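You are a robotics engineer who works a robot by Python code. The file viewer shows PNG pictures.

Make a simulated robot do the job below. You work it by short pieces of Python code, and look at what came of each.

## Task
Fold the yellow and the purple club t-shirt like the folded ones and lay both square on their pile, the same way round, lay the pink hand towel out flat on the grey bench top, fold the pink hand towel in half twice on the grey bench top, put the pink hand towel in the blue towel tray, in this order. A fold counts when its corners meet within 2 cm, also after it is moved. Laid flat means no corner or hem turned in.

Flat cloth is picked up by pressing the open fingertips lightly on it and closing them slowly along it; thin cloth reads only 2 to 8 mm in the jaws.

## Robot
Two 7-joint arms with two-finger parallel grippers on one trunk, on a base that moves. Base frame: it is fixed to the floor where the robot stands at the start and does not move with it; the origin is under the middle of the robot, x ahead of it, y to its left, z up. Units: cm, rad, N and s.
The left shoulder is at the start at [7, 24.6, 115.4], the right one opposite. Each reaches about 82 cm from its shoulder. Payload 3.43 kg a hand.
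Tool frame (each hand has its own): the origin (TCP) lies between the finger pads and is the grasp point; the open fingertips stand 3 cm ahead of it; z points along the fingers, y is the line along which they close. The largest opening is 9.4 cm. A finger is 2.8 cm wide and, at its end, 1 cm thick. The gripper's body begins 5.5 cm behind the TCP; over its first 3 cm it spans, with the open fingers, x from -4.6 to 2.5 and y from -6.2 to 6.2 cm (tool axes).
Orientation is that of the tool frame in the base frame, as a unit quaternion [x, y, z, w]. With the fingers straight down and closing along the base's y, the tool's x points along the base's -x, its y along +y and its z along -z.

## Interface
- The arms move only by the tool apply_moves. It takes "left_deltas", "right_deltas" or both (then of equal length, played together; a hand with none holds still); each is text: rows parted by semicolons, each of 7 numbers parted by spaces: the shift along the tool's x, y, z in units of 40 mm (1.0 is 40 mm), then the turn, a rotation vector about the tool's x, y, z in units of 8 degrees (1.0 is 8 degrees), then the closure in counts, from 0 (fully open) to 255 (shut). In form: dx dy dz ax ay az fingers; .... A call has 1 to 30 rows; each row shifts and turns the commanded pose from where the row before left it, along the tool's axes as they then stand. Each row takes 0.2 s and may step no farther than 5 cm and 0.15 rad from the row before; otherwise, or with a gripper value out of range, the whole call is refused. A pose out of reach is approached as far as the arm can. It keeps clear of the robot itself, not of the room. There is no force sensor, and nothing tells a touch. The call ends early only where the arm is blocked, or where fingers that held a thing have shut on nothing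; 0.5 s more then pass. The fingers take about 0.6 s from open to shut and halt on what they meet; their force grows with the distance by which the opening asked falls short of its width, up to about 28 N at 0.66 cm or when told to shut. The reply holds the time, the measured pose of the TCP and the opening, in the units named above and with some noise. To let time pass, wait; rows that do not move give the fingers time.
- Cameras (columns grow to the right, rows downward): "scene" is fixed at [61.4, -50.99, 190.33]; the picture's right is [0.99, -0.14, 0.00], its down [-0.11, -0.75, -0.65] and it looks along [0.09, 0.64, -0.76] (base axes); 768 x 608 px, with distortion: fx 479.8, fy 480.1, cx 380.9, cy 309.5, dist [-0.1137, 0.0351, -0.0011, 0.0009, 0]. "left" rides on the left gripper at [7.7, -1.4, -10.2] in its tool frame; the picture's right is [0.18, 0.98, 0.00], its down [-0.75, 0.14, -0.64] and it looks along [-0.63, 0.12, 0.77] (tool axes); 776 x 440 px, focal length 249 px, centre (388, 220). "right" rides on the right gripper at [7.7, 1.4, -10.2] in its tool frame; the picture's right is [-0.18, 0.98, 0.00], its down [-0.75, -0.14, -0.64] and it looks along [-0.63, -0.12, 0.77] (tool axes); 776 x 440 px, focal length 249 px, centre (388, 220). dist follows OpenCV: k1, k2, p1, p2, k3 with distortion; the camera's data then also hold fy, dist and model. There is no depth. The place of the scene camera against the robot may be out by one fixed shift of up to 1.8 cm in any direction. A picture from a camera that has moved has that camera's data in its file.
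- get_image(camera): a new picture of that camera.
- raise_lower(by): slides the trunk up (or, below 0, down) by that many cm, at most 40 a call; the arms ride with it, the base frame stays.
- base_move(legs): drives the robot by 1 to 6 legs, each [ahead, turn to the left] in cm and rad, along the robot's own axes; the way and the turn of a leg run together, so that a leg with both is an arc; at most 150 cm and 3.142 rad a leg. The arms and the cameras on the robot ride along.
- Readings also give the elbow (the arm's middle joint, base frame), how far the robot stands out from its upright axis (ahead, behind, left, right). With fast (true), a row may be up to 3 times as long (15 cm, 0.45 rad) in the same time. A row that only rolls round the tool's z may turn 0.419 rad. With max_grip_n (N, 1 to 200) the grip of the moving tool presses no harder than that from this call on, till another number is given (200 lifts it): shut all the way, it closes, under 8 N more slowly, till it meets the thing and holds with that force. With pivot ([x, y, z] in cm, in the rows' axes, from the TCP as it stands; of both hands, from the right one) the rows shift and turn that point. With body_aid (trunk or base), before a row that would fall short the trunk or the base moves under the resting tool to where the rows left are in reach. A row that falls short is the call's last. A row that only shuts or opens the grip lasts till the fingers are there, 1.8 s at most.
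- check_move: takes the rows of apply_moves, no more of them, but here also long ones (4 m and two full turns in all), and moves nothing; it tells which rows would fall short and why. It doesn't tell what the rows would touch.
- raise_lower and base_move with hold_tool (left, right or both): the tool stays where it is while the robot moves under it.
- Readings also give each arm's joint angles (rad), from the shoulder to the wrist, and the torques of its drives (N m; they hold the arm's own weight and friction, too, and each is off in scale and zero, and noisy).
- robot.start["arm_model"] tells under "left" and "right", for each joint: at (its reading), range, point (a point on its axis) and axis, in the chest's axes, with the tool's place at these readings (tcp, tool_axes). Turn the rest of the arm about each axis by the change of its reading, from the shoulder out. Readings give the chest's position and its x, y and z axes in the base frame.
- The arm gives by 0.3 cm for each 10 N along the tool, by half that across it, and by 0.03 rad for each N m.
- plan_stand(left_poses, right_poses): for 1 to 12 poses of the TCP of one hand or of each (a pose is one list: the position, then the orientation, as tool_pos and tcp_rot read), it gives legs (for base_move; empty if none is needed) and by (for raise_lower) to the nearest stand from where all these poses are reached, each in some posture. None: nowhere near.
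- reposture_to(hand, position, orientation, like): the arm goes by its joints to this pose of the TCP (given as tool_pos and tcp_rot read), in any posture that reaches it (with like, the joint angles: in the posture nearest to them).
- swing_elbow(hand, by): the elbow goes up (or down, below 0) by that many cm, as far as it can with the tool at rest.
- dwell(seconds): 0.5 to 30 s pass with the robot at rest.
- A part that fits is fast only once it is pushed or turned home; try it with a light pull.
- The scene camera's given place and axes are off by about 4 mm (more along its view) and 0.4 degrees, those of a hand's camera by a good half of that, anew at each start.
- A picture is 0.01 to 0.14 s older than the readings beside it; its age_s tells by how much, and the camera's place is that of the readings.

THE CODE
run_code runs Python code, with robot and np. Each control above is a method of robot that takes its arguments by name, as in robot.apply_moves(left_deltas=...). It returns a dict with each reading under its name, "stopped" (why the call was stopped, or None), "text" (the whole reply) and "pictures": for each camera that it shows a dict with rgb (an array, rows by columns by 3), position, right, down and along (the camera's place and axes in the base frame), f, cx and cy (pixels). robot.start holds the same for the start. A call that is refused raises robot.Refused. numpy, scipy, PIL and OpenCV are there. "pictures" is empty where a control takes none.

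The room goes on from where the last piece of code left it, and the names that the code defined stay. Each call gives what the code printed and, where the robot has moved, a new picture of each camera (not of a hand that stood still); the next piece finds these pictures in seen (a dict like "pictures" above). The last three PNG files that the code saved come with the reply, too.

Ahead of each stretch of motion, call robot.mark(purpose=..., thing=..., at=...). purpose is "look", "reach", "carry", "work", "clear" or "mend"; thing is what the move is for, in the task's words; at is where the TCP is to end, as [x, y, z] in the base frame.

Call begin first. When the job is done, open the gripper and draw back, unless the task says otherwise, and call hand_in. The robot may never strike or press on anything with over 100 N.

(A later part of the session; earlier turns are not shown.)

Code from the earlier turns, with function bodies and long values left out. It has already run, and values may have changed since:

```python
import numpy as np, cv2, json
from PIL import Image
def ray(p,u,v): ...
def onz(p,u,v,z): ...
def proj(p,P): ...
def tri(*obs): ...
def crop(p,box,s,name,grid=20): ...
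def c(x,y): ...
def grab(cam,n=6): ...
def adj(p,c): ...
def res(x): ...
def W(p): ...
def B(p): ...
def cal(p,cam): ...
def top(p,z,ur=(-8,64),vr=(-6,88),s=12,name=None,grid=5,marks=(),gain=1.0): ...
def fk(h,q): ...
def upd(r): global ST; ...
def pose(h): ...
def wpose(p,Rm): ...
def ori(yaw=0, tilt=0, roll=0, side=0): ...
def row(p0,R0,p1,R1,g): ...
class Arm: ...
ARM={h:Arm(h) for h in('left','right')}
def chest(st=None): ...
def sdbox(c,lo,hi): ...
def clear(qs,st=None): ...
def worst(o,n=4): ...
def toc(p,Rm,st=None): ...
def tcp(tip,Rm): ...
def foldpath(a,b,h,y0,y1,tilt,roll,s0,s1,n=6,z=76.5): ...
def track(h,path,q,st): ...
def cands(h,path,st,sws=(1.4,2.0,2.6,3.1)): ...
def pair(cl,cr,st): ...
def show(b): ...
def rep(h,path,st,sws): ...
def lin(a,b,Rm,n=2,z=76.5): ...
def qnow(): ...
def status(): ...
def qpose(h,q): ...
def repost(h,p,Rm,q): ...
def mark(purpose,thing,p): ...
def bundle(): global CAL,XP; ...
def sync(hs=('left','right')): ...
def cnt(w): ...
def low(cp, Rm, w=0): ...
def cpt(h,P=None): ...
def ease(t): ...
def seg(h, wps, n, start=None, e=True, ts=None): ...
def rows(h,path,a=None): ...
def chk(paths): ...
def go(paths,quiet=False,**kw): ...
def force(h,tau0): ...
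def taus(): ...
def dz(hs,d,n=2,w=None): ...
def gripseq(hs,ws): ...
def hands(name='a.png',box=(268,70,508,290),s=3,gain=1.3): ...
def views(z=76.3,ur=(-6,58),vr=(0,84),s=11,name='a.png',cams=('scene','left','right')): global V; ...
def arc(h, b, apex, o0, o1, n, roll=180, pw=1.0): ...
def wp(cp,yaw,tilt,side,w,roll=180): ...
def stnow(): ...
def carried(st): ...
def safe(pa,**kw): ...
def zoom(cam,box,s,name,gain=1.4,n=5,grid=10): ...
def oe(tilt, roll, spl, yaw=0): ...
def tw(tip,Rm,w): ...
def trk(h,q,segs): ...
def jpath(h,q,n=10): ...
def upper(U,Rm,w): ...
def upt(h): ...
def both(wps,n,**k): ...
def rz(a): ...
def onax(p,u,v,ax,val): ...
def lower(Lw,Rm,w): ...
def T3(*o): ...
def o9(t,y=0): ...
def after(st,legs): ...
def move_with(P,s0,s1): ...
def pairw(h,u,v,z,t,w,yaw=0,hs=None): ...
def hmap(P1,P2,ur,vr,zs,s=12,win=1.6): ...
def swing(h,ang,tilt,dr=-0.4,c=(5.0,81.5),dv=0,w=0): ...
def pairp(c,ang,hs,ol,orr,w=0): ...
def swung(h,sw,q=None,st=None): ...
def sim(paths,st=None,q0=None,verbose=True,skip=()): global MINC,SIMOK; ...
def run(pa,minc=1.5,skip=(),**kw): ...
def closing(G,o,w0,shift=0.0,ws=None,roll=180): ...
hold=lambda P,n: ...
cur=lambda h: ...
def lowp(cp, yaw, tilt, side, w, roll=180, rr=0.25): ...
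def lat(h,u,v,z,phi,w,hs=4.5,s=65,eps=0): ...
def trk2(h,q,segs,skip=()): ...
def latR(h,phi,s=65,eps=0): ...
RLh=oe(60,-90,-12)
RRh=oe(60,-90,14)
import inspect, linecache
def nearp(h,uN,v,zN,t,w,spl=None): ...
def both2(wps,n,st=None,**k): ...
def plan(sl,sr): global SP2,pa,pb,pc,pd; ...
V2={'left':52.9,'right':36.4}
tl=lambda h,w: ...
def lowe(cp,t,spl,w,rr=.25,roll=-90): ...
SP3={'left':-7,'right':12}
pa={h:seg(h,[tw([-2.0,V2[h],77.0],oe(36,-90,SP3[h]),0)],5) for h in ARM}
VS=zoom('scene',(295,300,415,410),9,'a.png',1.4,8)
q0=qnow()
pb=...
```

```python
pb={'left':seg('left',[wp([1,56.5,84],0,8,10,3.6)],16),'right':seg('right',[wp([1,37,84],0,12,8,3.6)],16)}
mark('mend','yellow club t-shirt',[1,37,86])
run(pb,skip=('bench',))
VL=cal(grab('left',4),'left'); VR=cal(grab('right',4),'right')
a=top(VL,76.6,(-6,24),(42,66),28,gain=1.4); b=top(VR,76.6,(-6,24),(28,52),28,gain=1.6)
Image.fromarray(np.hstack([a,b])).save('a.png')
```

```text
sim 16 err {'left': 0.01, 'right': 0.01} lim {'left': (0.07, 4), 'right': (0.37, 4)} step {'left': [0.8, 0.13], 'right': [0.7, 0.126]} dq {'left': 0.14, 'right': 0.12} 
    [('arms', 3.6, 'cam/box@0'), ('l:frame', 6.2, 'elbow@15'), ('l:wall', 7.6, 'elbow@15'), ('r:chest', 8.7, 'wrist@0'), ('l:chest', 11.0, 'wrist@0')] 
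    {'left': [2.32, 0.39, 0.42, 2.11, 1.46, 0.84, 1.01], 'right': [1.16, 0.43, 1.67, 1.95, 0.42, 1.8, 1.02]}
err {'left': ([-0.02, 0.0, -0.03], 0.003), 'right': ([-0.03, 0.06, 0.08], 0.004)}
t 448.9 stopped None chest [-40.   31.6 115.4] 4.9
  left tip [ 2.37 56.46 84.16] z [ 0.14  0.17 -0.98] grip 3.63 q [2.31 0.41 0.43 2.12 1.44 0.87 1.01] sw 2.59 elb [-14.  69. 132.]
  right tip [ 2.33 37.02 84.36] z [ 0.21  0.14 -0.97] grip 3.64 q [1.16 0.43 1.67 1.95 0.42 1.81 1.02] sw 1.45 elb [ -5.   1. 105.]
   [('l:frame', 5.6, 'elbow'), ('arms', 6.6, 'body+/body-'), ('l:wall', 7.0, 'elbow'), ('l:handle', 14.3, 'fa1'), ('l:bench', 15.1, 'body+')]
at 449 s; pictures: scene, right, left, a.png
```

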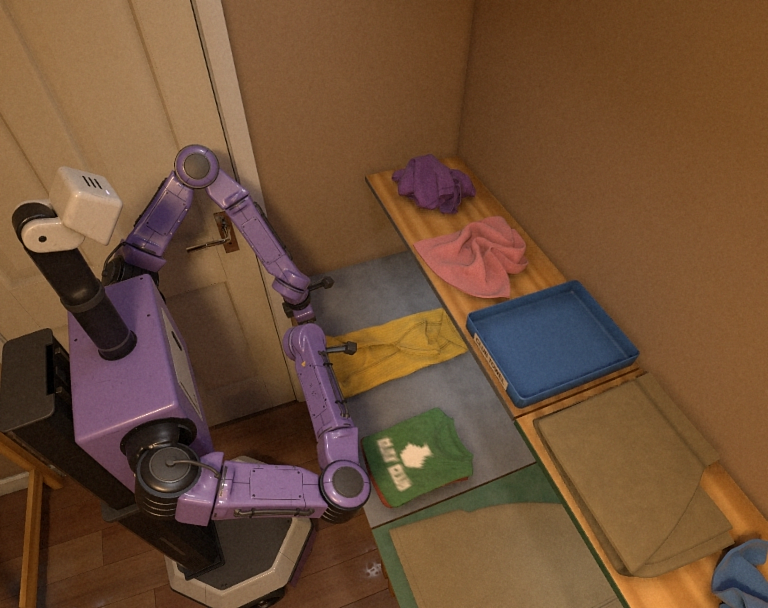

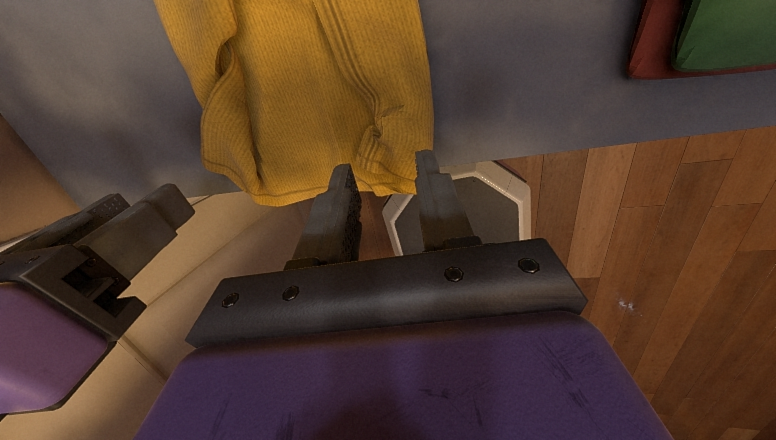

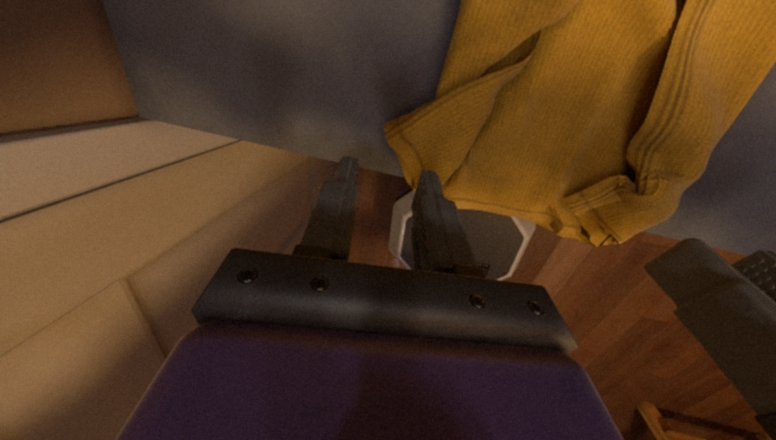

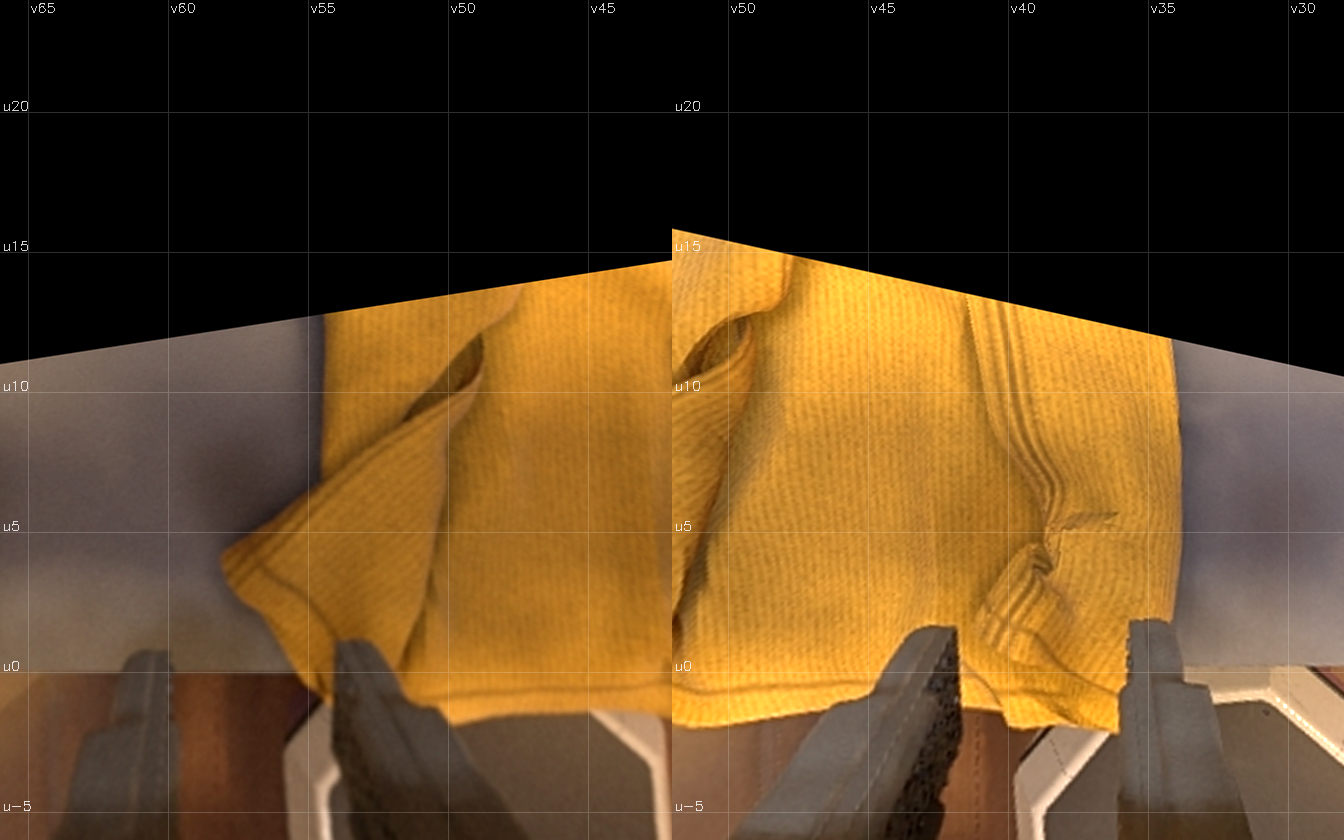

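```python
VR=zoom('right',(190,60,450,220),5,'a.png',1.7,5); VL=zoom('left',(520,130,700,260),7,'b.png',2.0,5); VL2=zoom('left',(370,30,550,220),6,'c.png',2.0,5)
```

```text
at 449 s; pictures: a.png, b.png, c.png
```

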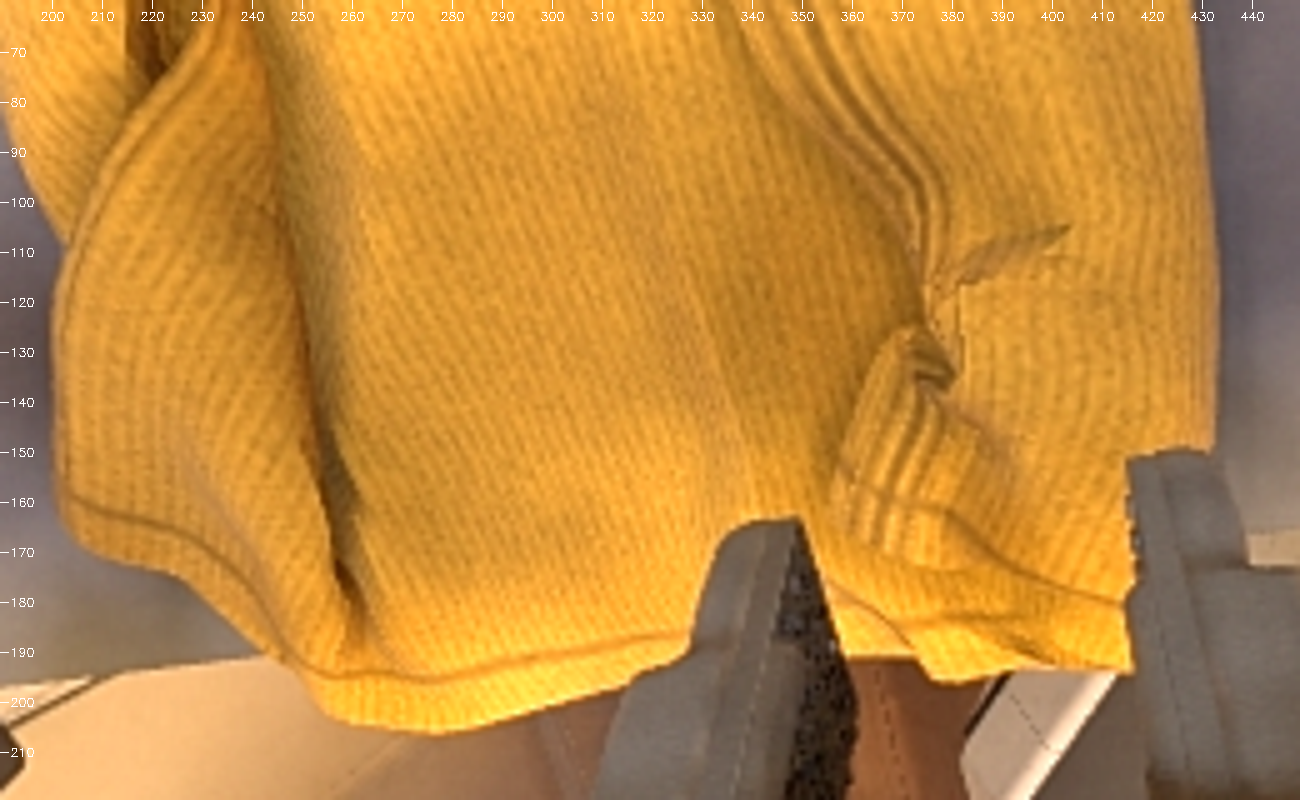

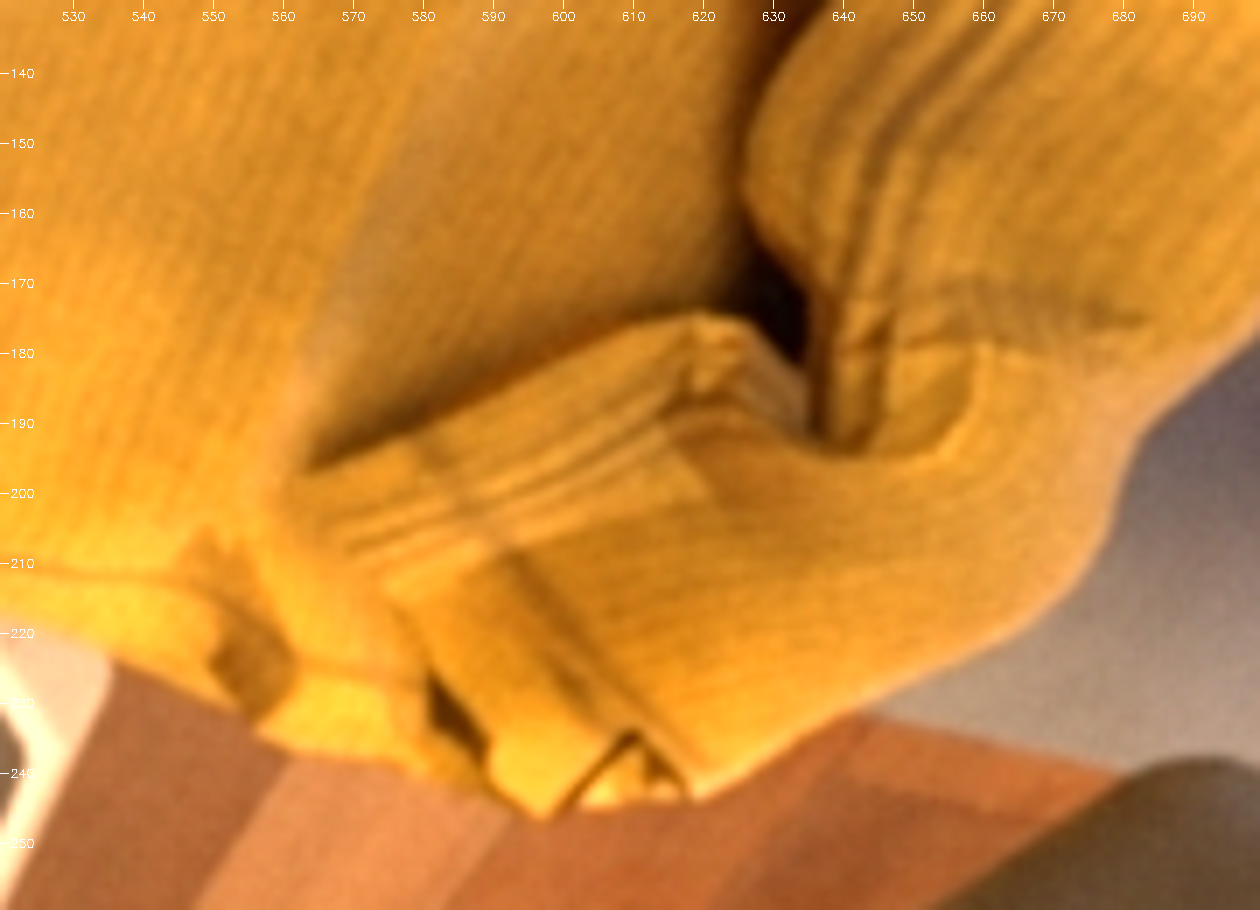

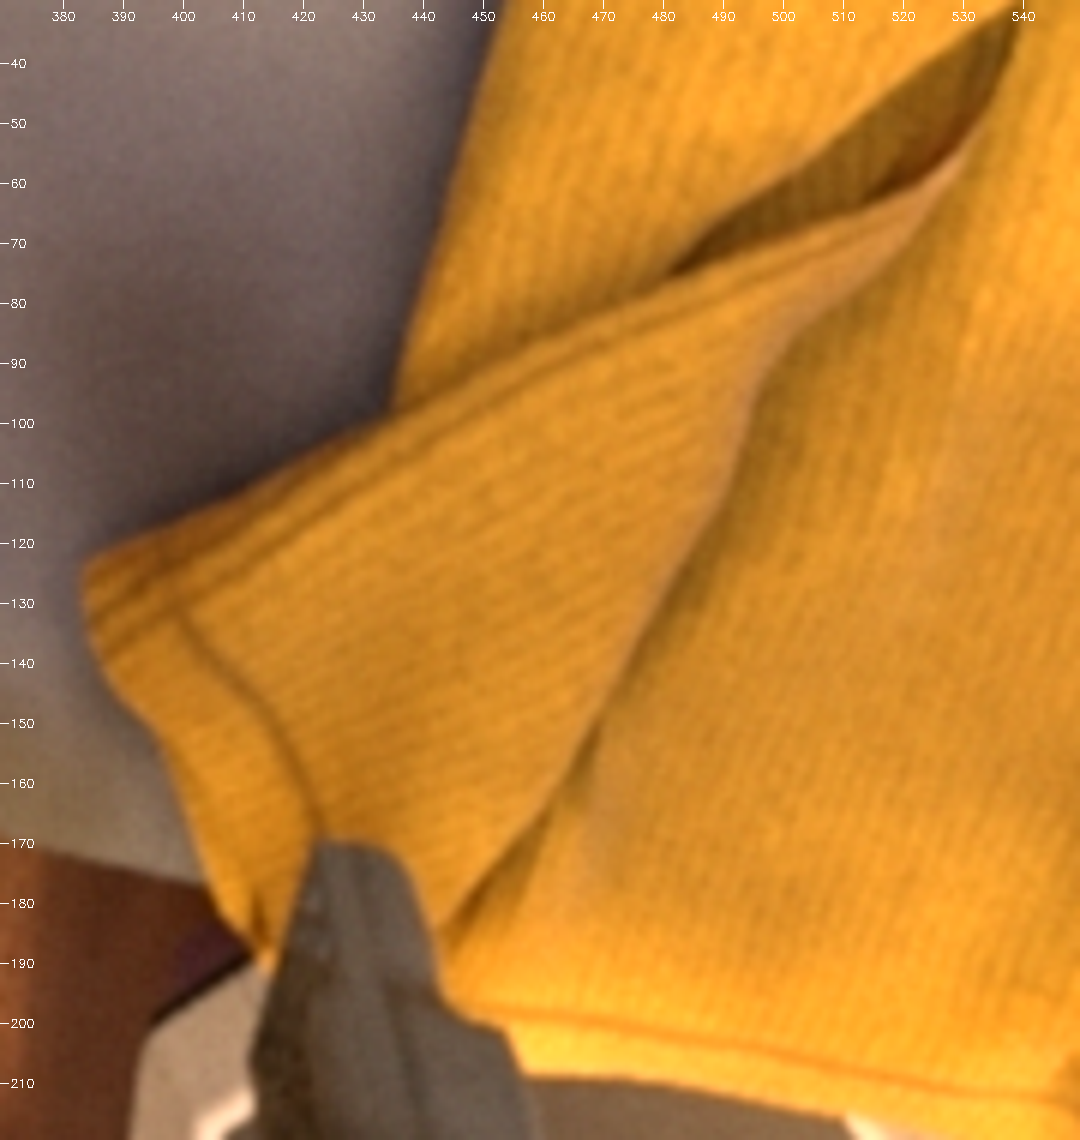

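```python
print('R seam end',T3((VL,569,207),(VR,363,169)))
print('R seam kink',T3((VL,619,183),(VR,374,131)))
print('R hemline/seam',T3((VL,587,203),(VR,367,160)))
print('R hem tip',T3((VL,597,246),(VR,415,193)))
print('pleat',T3((VL,557,235),(VR,376,195)))
print('L hemline/seam',T3((VL,397,125),(VR,202,160)))
print('L twist',T3((VL,528,58),(VR,232,61)))
H=hmap
VS=cal(grab('scene',6),'scene'); top(VS,76.6,(5,45),(28,62),26,'b.png',gain=1.3)
```

```text
R seam end (array([ 0.8, 40.7, 76.7]), [0.09, 0.09])
R seam kink (array([ 4. , 38.7, 77.4]), [0.19, 0.19])
R hemline/seam (array([ 1.7, 39.9, 77.3]), [0.11, 0.11])
R hem tip (array([-2.3, 36.2, 76.6]), [0.17, 0.17])
pleat (array([-2.1, 40.1, 76.5]), [0.19, 0.19])
L hemline/seam (array([ 4.3, 57. , 77.1]), [0.14, 0.14])
L twist (array([10.8, 49.1, 77.4]), [0.38, 0.38])
at 449 s; pictures: b.png
```

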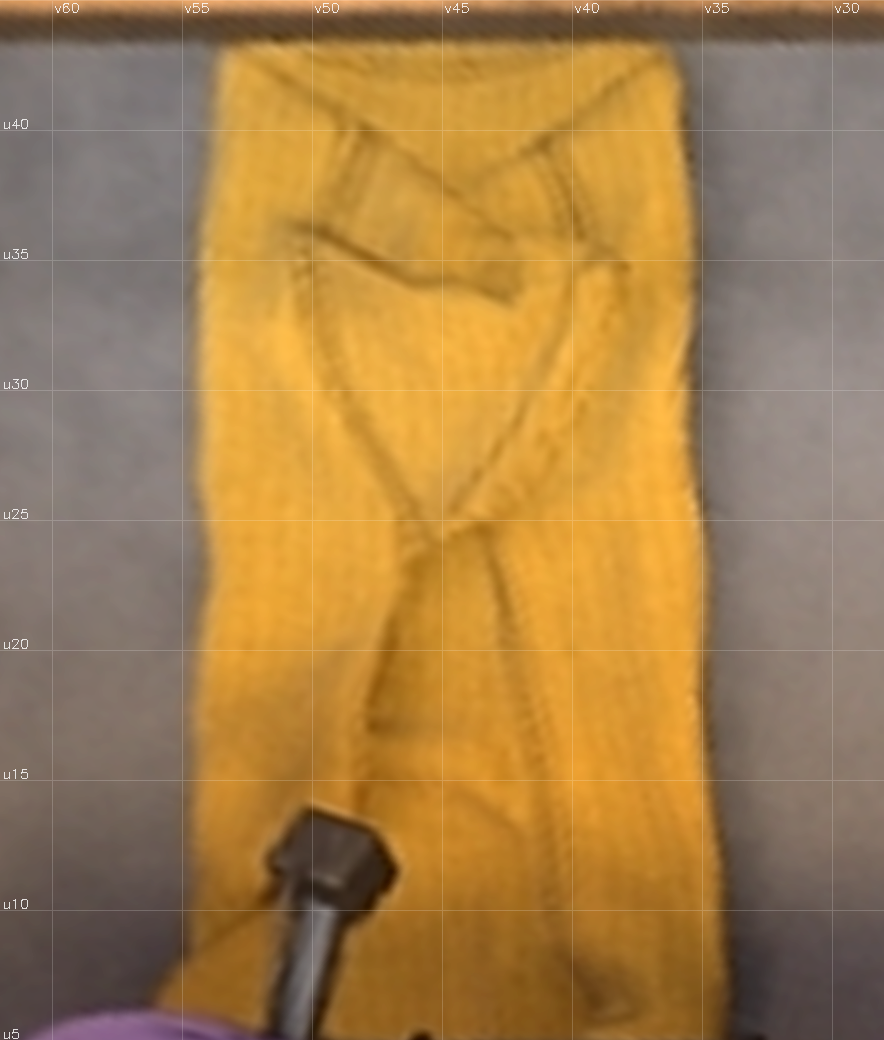

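```python
oR=(0,10,10); oL=(-32,6,6)
GRp=np.array([2.0,39.9,76.55]); GLp=np.array([4.6,56.7,75.85])
def cl2(G,o,w0,shift,ws=None):
    cl=rz(o[0])@np.array([0,1,0.]); ws=ws or list(np.arange(w0-.7,.6,-.7))+[.5,.5]
    return [lowp(np.array(G)+cl*shift*(w0-w)/(w0-.5),*o,w)[:2]+(w if w>.5 else 0,) for w in ws]
pa={'right':seg('right',[lowp(GRp+[0,0,2.5],*oR,3.4),lowp(GRp-[0,0,.2],*oR,3.4)],9)+cl2(GRp-[0,0,.2],oR,3.4,1.1),
    'left':seg('left',[lowp(GLp+[0,0,2.5],*oL,3.4),lowp(GLp,*oL,3.4)],9)+cl2(GLp,oL,3.4,-1.0)}
q1=sim(pa,skip=('bench',))
pb={'right':seg('right',[lowp([.8,41.8,78],0,12,10,0),lowp([-.9,42.6,77.0],0,12,8,0)],7,start=pa['right'][-1]),'left':seg('left',[lowp([3,56.5,78.5],-20,8,4,0)],7,start=pa['left'][-1])}
q2=sim(pb,None,q1,skip=('bench',))
```

```text
sim 15 err {'right': 0, 'left': 0} lim {'right': (0.58, 4), 'left': (0.41, 4)} step {'right': [1.1, 0.01], 'left': [1.5, 0.096]} dq {'right': 0.03, 'left': 0.1} 
    [('l:frame', 3.6, 'elbow@6'), ('arms', 4.9, 'body+/body-@13'), ('l:wall', 5.3, 'elbow@6'), ('l:handle', 9.3, 'fa1@8'), ('r:pile', 13.2, 'body+@8')] 
    {'right': [1.01, 0.3, 1.63, 1.74, 0.37, 1.64, 1.05], 'left': [2.06, 0.42, 0.41, 1.95, 1.37, 0.63, 0.54]}
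sim 7 err {'right': 0.01, 'left': 0.01} lim {'right': (0.63, 2), 'left': (0.47, 4)} step {'right': [0.8, 0.012], 'left': [0.6, 0.04]} dq {'right': 0.02, 'left': 0.03} 
    [('l:frame', 2.9, 'elbow@6'), ('arms', 3.8, 'body+/body-@6'), ('l:wall', 4.5, 'elbow@6'), ('l:handle', 9.0, 'fa1@6'), ('r:pile', 14.4, 'body+@0')] 
    {'right': [1.03, 0.23, 1.57, 1.78, 0.29, 1.72, 1.14], 'left': [2.15, 0.5, 0.4, 2.04, 1.36, 0.66, 0.72]}
at 449 s; pictures: none, as the robot has not moved
```

```python
qq,by,e=swung('left',2.85); print(qq.round(2),by,e)
upd(robot.swing_elbow(hand='left',by=by)); sync(['left']); status()
pa={'right':seg('right',[lowp(GRp+[0,0,2.5],*oR,3.4),lowp(GRp-[0,0,.2],*oR,3.4)],9)+cl2(GRp-[0,0,.2],oR,3.4,1.1),
    'left':seg('left',[lowp(GLp+[0,0,2.5],*oL,3.4),lowp(GLp,*oL,3.4)],9)+cl2(GLp,oL,3.4,-1.0)}
mark('mend','yellow club t-shirt',pa['right'][-1][0])
run(pa,skip=('bench',))
hands('a.png',(280,60,500,240),3,1.8)
```

```text
[2.4  0.19 0.3  2.11 1.71 0.62 1.01] 3.0 0.0
t 449.8 stopped None chest [-40.   31.6 115.3] 4.9
  left tip [ 2.37 56.43 84.18] z [ 0.14  0.17 -0.97] grip 3.63 q [2.4  0.19 0.3  2.12 1.71 0.62 1.01] sw 2.85 elb [-14.  63. 134.]
  right tip [ 2.34 36.93 84.32] z [ 0.21  0.14 -0.97] grip 3.64 q [1.16 0.43 1.67 1.95 0.42 1.81 1.02] sw 1.45 elb [ -5.   1. 105.]
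   [('arms', 6.6, 'body+/body-'), ('l:frame', 11.5, 'elbow'), ('l:wall', 13.0, 'elbow'), ('l:bench', 15.1, 'body+'), ('r:bench', 15.2, 'body+')]
sim 15 err {'right': 0.01, 'left': 0.01} lim {'right': (0.58, 4), 'left': (0.41, 4)} step {'right': [1.1, 0.01], 'left': [1.5, 0.096]} dq {'right': 0.03, 'left': 0.1} 
    [('arms', 4.9, 'body+/body-@13'), ('l:frame', 7.5, 'elbow@6'), ('l:wall', 9.3, 'elbow@6'), ('l:handle', 11.9, 'fa1@8'), ('r:pile', 13.2, 'body+@8')] 
    {'right': [1.01, 0.3, 1.63, 1.74, 0.37, 1.64, 1.05], 'left': [2.13, 0.25, 0.28, 1.95, 1.58, 0.43, 0.57]}
err {'right': ([-0.13, 0.0, 0.11], 0.004), 'left': ([0.06, 0.03, 0.36], 0.005)}
t 453.5 stopped None chest [-40.1  31.6 115.3] 4.9
  left tip [ 4.13 55.89 76.43] z [ 0.14  0.04 -0.99] grip 0.28 q [2.13 0.25 0.29 1.95 1.58 0.45 0.56] sw 2.76 elb [-10.  65. 128.]
  right tip [ 1.88 41.   76.84] z [ 0.18  0.17 -0.97] grip 0.2 q [1.02 0.3  1.62 1.74 0.37 1.64 1.06] sw 1.39 elb [ -6.   4. 101.]
   [('arms', 4.9, 'body+/body-'), ('r:bench', 7.7, 'body+'), ('l:bench', 7.7, 'body+'), ('l:frame', 8.9, 'elbow'), ('l:wall', 10.8, 'elbow')]
at 454 s; pictures: scene, right, left, a.png
```

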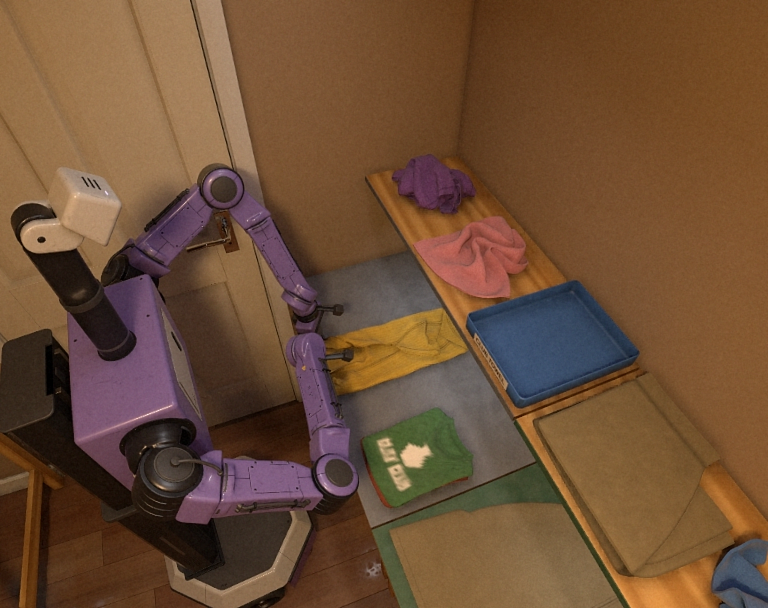

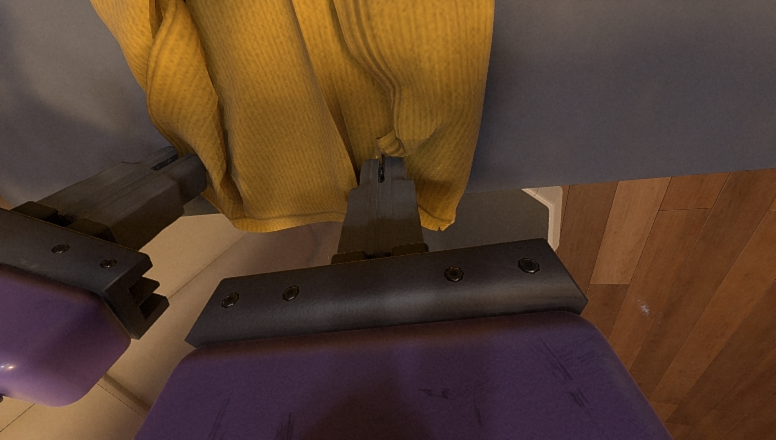

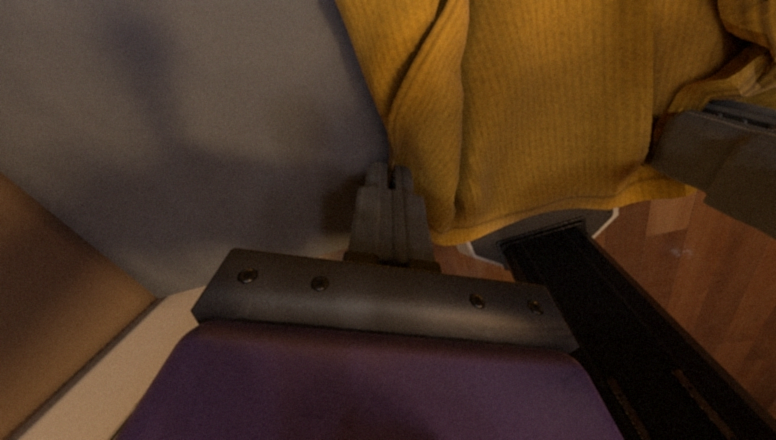

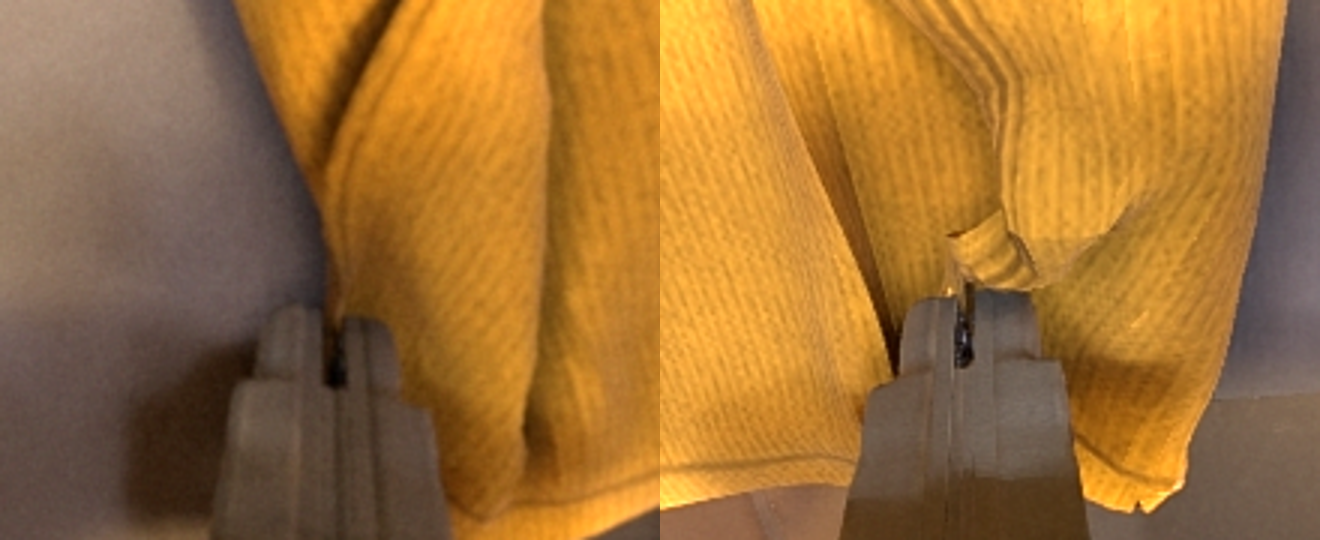

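```python
pb={'right':seg('right',[lowp([.6,41.8,78.2],0,12,10,0),lowp([-1.0,42.8,77.2],0,12,8,0)],7),'left':seg('left',[lowp([2.5,56.3,79.5],-15,8,4,0)],7)}
mark('work','yellow club t-shirt',pb['right'][-1][0])
run(pb,skip=('bench',))
VL=cal(grab('left',4),'left'); VR=cal(grab('right',4),'right')
a=top(VL,76.8,(-6,18),(38,62),28,gain=1.6); b=top(VR,76.8,(-6,18),(30,54),28,gain=1.6)
Image.fromarray(np.hstack([a,b])).save('a.png')
```

```text
sim 7 err {'right': 0.01, 'left': 0.01} lim {'right': (0.63, 2), 'left': (0.44, 4)} step {'right': [0.8, 0.013], 'left': [0.8, 0.056]} dq {'right': 0.02, 'left': 0.05} 
    [('arms', 3.2, 'body+/body-@6'), ('l:frame', 8.0, 'elbow@6'), ('l:wall', 9.8, 'elbow@6'), ('l:handle', 12.5, 'fa1@0'), ('r:pile', 14.4, 'body+@0')] 
    {'right': [1.05, 0.22, 1.56, 1.77, 0.3, 1.72, 1.14], 'left': [2.26, 0.29, 0.27, 2.07, 1.58, 0.46, 0.85]}
err {'right': ([-0.07, -0.03, 0.03], 0.006), 'left': ([0.05, 0.05, 0.07], 0.004)}
t 455.4 stopped None chest [-40.   31.6 115.3] 4.9
  left tip [ 2.54 56.35 79.79] z [ 0.15  0.03 -0.99] grip 0.28 q [2.27 0.28 0.26 2.07 1.61 0.45 0.83] sw 2.77 elb [-13.  66. 131.]
  right tip [-1.08 42.76 77.57] z [ 0.21  0.13 -0.97] grip 0.18 q [1.05 0.22 1.56 1.78 0.3  1.72 1.15] sw 1.42 elb [ -6.   6. 101.]
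   [('arms', 3.4, 'body+/body-'), ('l:frame', 8.3, 'elbow'), ('r:bench', 9.2, 'body+'), ('l:wall', 10.1, 'elbow'), ('l:bench', 11.1, 'body+')]
at 455 s; pictures: scene, right, left, a.png
```

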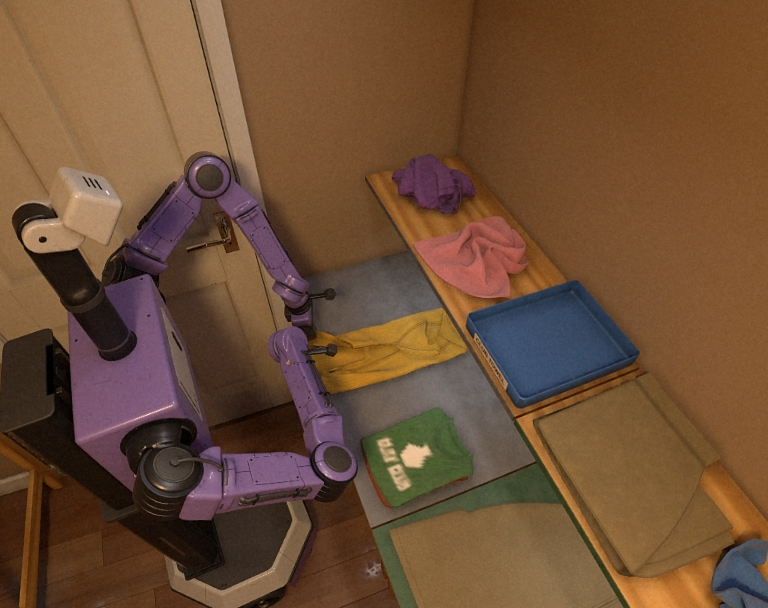

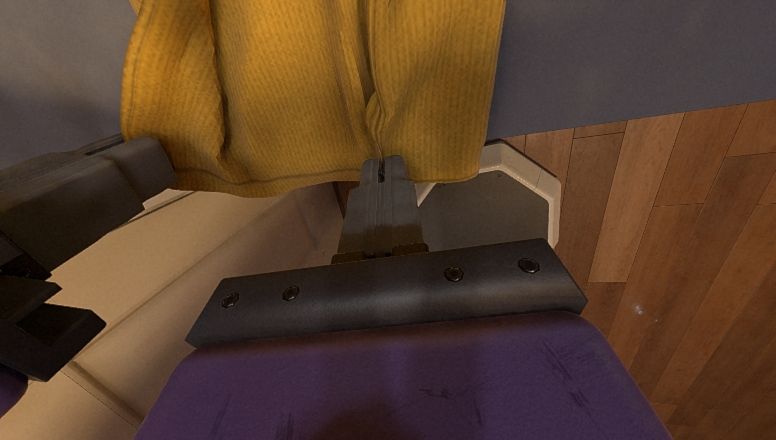

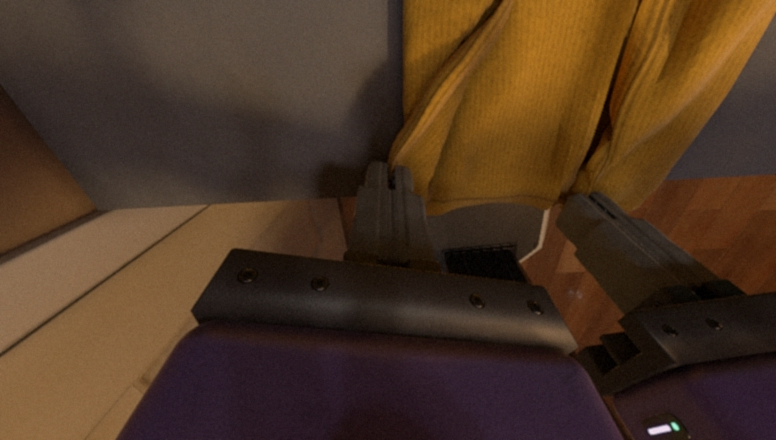

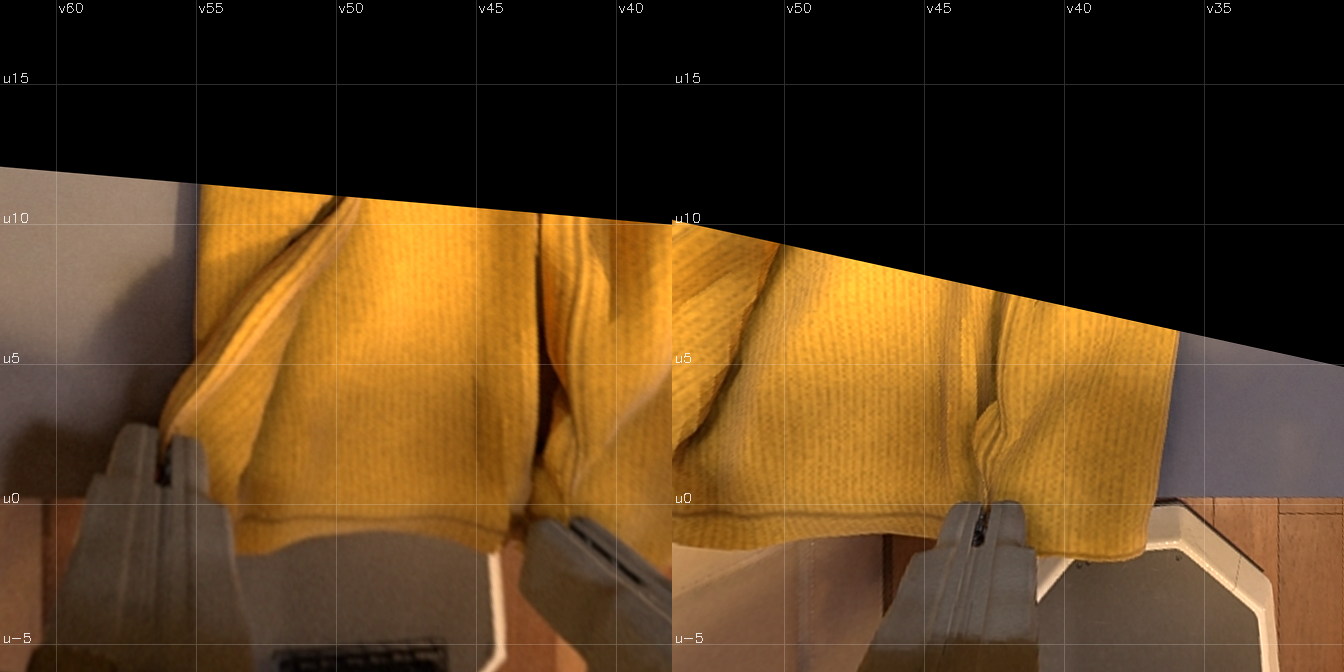

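```python
c=cur('right')
pr=[(c[0],c[1],1.2),(c[0],c[1],2.0)]; pr+=seg('right',[lowp([-1.2,43.2,80],0,12,8,2.2),lowp([-3,34,84],0,15,12,3),lowp([-4,27,85],0,18,15,3)],16,start=pr[-1])
pl=hold(cur('left'),5)+seg('left',[lowp([.3,53,81.3],-6,10,12,0),lowp([-.9,49.5,80],0,12,22,0),lowp([-1.0,48.2,77.3],0,12,28,0)],13)
mark('work','yellow club t-shirt',pl[-1][0])
run({'left':pl,'right':pr},skip=('bench',))
VL=cal(grab('left',4),'left'); VR=cal(grab('right',4),'right')
a=top(VL,76.8,(-6,18),(32,60),24,gain=1.6); b=top(VR,76.8,(-6,18),(30,58),24,gain=1.6)
Image.fromarray(np.hstack([a,b])).save('a.png')
```

```text
sim 18 err {'left': 0, 'right': 0.01} lim {'left': (0.06, 2), 'right': (0.03, 4)} step {'left': [1.3, 0.055], 'right': [2.1, 0.016]} dq {'left': 0.1, 'right': 0.08} 
    [('arms', 2.3, 'wrist/body-@16'), ('l:frame', 8.4, 'elbow@0'), ('l:wall', 10.2, 'elbow@0'), ('r:chest', 10.8, 'wrist@17'), ('l:handle', 13.0, 'fa2@0')] 
    {'left': [2.19, -0.34, 0.47, 1.97, 1.57, 0.87, 1.45], 'right': [1.06, 0.92, 1.67, 2.48, 0.3, 1.66, 1.19]}
err {'left': ([0.03, -0.0, 0.0], 0.004), 'right': ([-0.05, 0.02, 0.02], 0.005)}
t 459.9 stopped None chest [-40.   31.6 115.4] 4.9
  left tip [-0.98 48.19 77.89] z [ 0.21  0.46 -0.87] grip 0.27 q [ 2.13 -0.26  0.51  1.97  1.46  0.97  1.44] sw 2.98 elb [-10.  50. 128.]
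  right tip [-4.06 27.01 85.96] z [ 0.31  0.24 -0.92] grip 3.0 q [1.03 0.92 1.69 2.48 0.29 1.67 1.17] sw 1.43 elb [-12. -12. 105.]
   [('arms', 2.4, 'wrist/body-'), ('l:bench', 7.5, 'body+'), ('r:chest', 10.8, 'wrist'), ('l:chest', 14.5, 'elbow'), ('l:handle', 16.0, 'sh')]
at 460 s; pictures: scene, right, left, a.png
```

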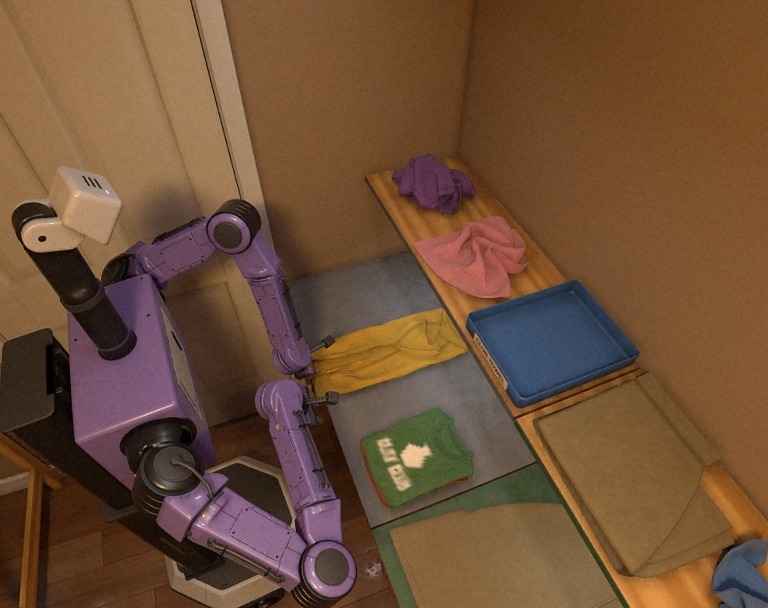

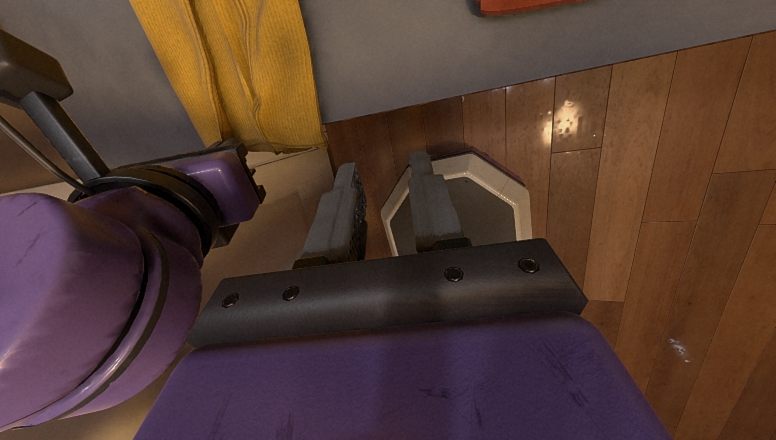

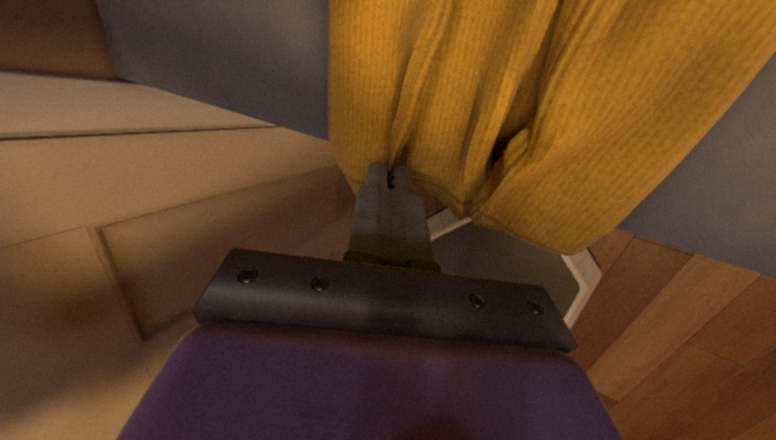

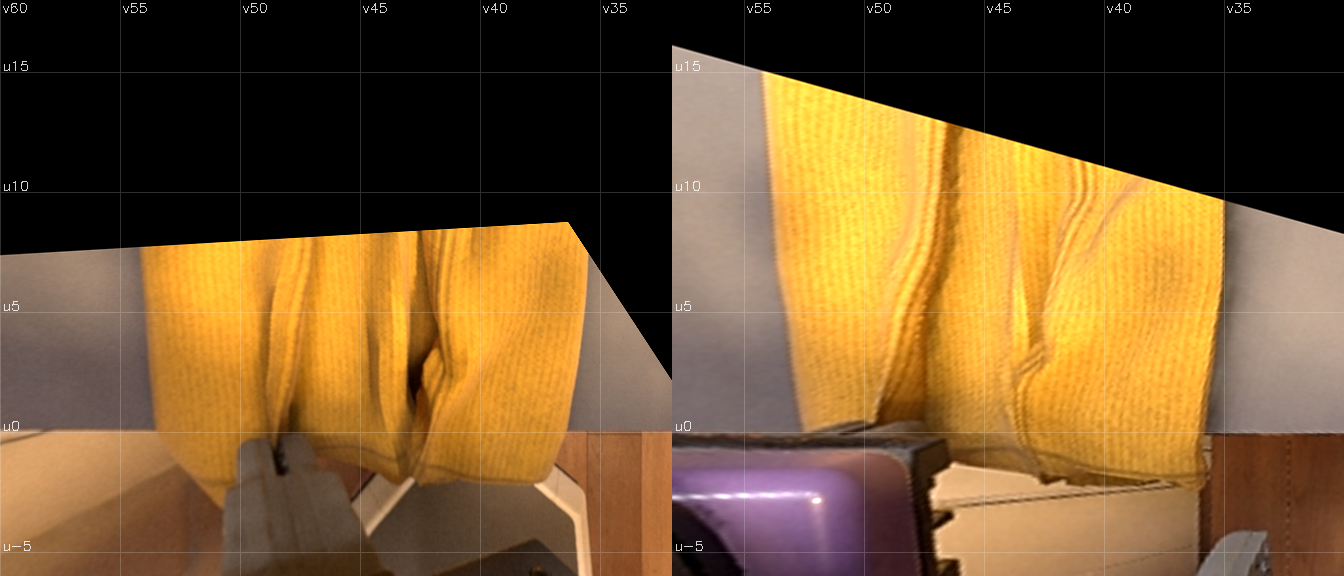

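```python
ks=sorted([k for k in linecache.cache if k.startswith('code')],key=lambda k:int(k[4:]))
c=cur('left'); pl=[(c[0],c[1],1.2),(c[0],c[1],2.2)]; pl+=seg('left',[lowp([-.8,46,77.2],0,12,22,2.2),lowp([-.5,45.5,82],0,14,15,2.6)],8,start=pl[-1],ts=[0,.5,1])
q0=sim({'left':pl},skip=('bench',))
s0=stnow(); legs=[[-16,0]]; s1=after(s0,legs); print(np.round(s1,1))
cs={'left':move_with(pl[-1],s0,s1),'right':move_with(cur('right'),s0,s1)}
SP={'left':-12,'right':14}; HV={'left':(50.5,RLh),'right':(38.7,RRh)}
def plan(cs):
    return {'left':seg('left',[tw([-7,49,84],ori(-4,38,228),5),upper([0.3,50.5,81],RLh,8)],20,start=cs['left']),
            'right':seg('right',[tw([-10,32,82],ori(6,37,228),5),upper([0.3,38.7,81],RRh,8)],20,start=cs['right'])}
pa=plan(cs); q1=sim(pa,s1,q0)
VV={'left':51.3,'right':37.7}
pb={h:seg(h,[upper([2,HV[h][0],76.2],HV[h][1],9.4),tw([0,VV[h],76.5],HV[h][1],0),tw([-8,VV[h],84],oe(40,-90,SP[h]),0),tw([-16.7,VV[h],94.3],oe(2,-90,SP[h]),0),tw([-13,VV[h],92.5],oe(2,-90,SP[h]),0)],30,start=pa[h][-1]) for h in ARM}
q2=sim(pb,s1,q1,skip=('bench',))
s2=after(s1,[[16,0]])
pc={h:seg(h,[tw([8,VV[h],87],oe(-5,-90,SP[h]),0),tw([14,VV[h],78.3],oe(-20,-90,SP[h]),0)],14,start=move_with(pb[h][-1],s1,s2)) for h in ARM}
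q3=sim(pc,s2,q2)
```

```text
sim 10 err {'left': 0.01} lim {'left': (0.14, 2)} step {'left': [1.5, 0.041]} dq {'left': 0.05} 
    [('arms', 2.0, 'wrist/body-@4'), ('r:chest', 10.8, 'wrist@0'), ('l:chest', 14.5, 'elbow@0'), ('l:handle', 16.0, 'sh@9'), ('r:pile', 16.2, 'body+@0')] 
    {'left': [2.29, -0.06, 0.59, 2.12, 1.43, 0.84, 1.49]}
[-56.   30.3   4.9 115.4]
sim 20 err {'left': 0, 'right': 0} lim {'left': (0.32, 4), 'right': (0.05, 4)} step {'left': [1.2, 0.116], 'right': [1.6, 0.112]} dq {'left': 0.18, 'right': 0.11} 
    [('arms', 2.3, 'cam/box@19'), ('l:bench', 9.8, 'body+@19'), ('r:bench', 10.1, 'body+@19'), ('r:chest', 11.0, 'wrist@0'), ('r:pile', 15.2, 'cam@19')] 
    {'left': [1.89, -0.06, 0.05, 1.91, -0.59, 1.26, 1.3], 'right': [0.59, 0.31, 1.82, 1.65, -0.73, 1.28, 2.69]}
sim 30 err {'left': 0.01, 'right': 0.01} lim {'left': (0.19, 1), 'right': (0.16, 7)} step {'left': [2.3, 0.068], 'right': [2.3, 0.068]} dq {'left': 0.15, 'right': 0.08} 
    [('arms', 2.3, 'cam/box@1'), ('r:chest', 10.7, 'elbow@4'), ('l:wall', 10.7, 'elbow@25'), ('r:pile', 13.2, 'cam@6'), ('l:handle', 14.1, 'wrist@16')] 
    {'left': [2.61, 0.31, 0.24, 2.06, -0.14, -0.69, 1.97], 'right': [0.94, 0.27, 2.15, 1.86, 0.23, 2.26, 2.12]}
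sim 14 err {'left': 0, 'right': 0.01} lim {'left': (0.38, 1), 'right': (0.34, 3)} step {'left': [1.8, 0.04], 'right': [1.8, 0.04]} dq {'left': 0.11, 'right': 0.11} 
    [('arms', 4.1, 'cam/box@2'), ('l:shelf', 6.3, 'wrist@12'), ('r:shelf', 6.5, 'wrist@12'), ('l:bench', 8.0, 'body-@13'), ('r:bench', 8.3, 'body-@13')] 
    {'left': [1.71, 0.09, 0.4, 0.88, 0.19, -1.46, 2.11], 'right': [1.01, -0.03, 2.22, 0.75, 0.46, 2.02, 1.63]}
at 460 s; pictures: none, as the robot has not moved
```

```python
mark('clear','yellow club t-shirt',pl[-1][0])
run({'left':pl},skip=('bench',),quiet=True)
mark('reach','yellow club t-shirt',[-3,38.7,79])
upd(robot.base_move(legs=legs)); upd(robot.dwell(seconds=0.5)); sync()
VS=cal(grab('scene',4),'scene'); top(VS,76.6,(-8,46),(28,62),20,'b.png',gain=1.3)
pa=plan({h:cur(h) for h in ARM}); run(pa)
VL=cal(grab('left',4),'left'); VR=cal(grab('right',4),'right')
a=top(VL,76.5,(-6,18),(32,60),24,gain=1.6); b=top(VR,76.5,(-6,18),(30,58),24,gain=1.6)
Image.fromarray(np.hstack([a,b])).save('a.png')
```

```text
sim 10 err {'left': 0.01} lim {'left': (0.14, 2)} step {'left': [1.5, 0.041]} dq {'left': 0.05} 
    [('arms', 2.0, 'wrist/body-@4'), ('r:chest', 10.8, 'wrist@0'), ('l:chest', 14.5, 'elbow@0'), ('l:handle', 16.0, 'sh@9'), ('r:pile', 16.2, 'body+@0')] 
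    {'left': [2.29, -0.06, 0.59, 2.12, 1.43, 0.84, 1.49]}
sim 20 err {'left': 0, 'right': 0.01} lim {'left': (0.31, 4), 'right': (0.05, 4)} step {'left': [1.2, 0.117], 'right': [1.5, 0.111]} dq {'left': 0.17, 'right': 0.11} 
    [('arms', 2.3, 'cam/box@19'), ('l:bench', 9.8, 'body+@19'), ('r:bench', 10.1, 'body+@19'), ('r:chest', 10.9, 'wrist@0'), ('l:handle', 14.5, 'fa0@19')] 
    {'left': [1.89, -0.0, 0.08, 1.92, -0.6, 1.25, 1.25], 'right': [0.59, 0.32, 1.81, 1.66, -0.74, 1.29, 2.7]}
err {'left': ([-0.02, -0.02, 0.03], 0.005), 'right': ([-0.02, -0.03, 0.08], 0.001)}
t 470.2 stopped None chest [-55.8  30.3 115.4] 4.9
  left tip [-1.72 50.47 77.57] z [ 0.85 -0.21 -0.49] grip 7.84 q [ 1.89  0.01  0.09  1.92 -0.61  1.25  1.24] sw 3.06 elb [-23.  58. 122.]
  right tip [-1.72 38.68 77.61] z [ 0.84  0.24 -0.49] grip 7.99 q [ 0.6   0.32  1.8   1.66 -0.73  1.3   2.71] sw 1.06 elb [-30.   1.  92.]
   [('arms', 2.3, 'cam/box'), ('l:bench', 9.8, 'body+'), ('r:bench', 10.2, 'body+'), ('r:chest', 12.7, 'elbow'), ('l:handle', 14.2, 'fa0')]
at 470 s; pictures: scene, right, left, b.png, a.png
```

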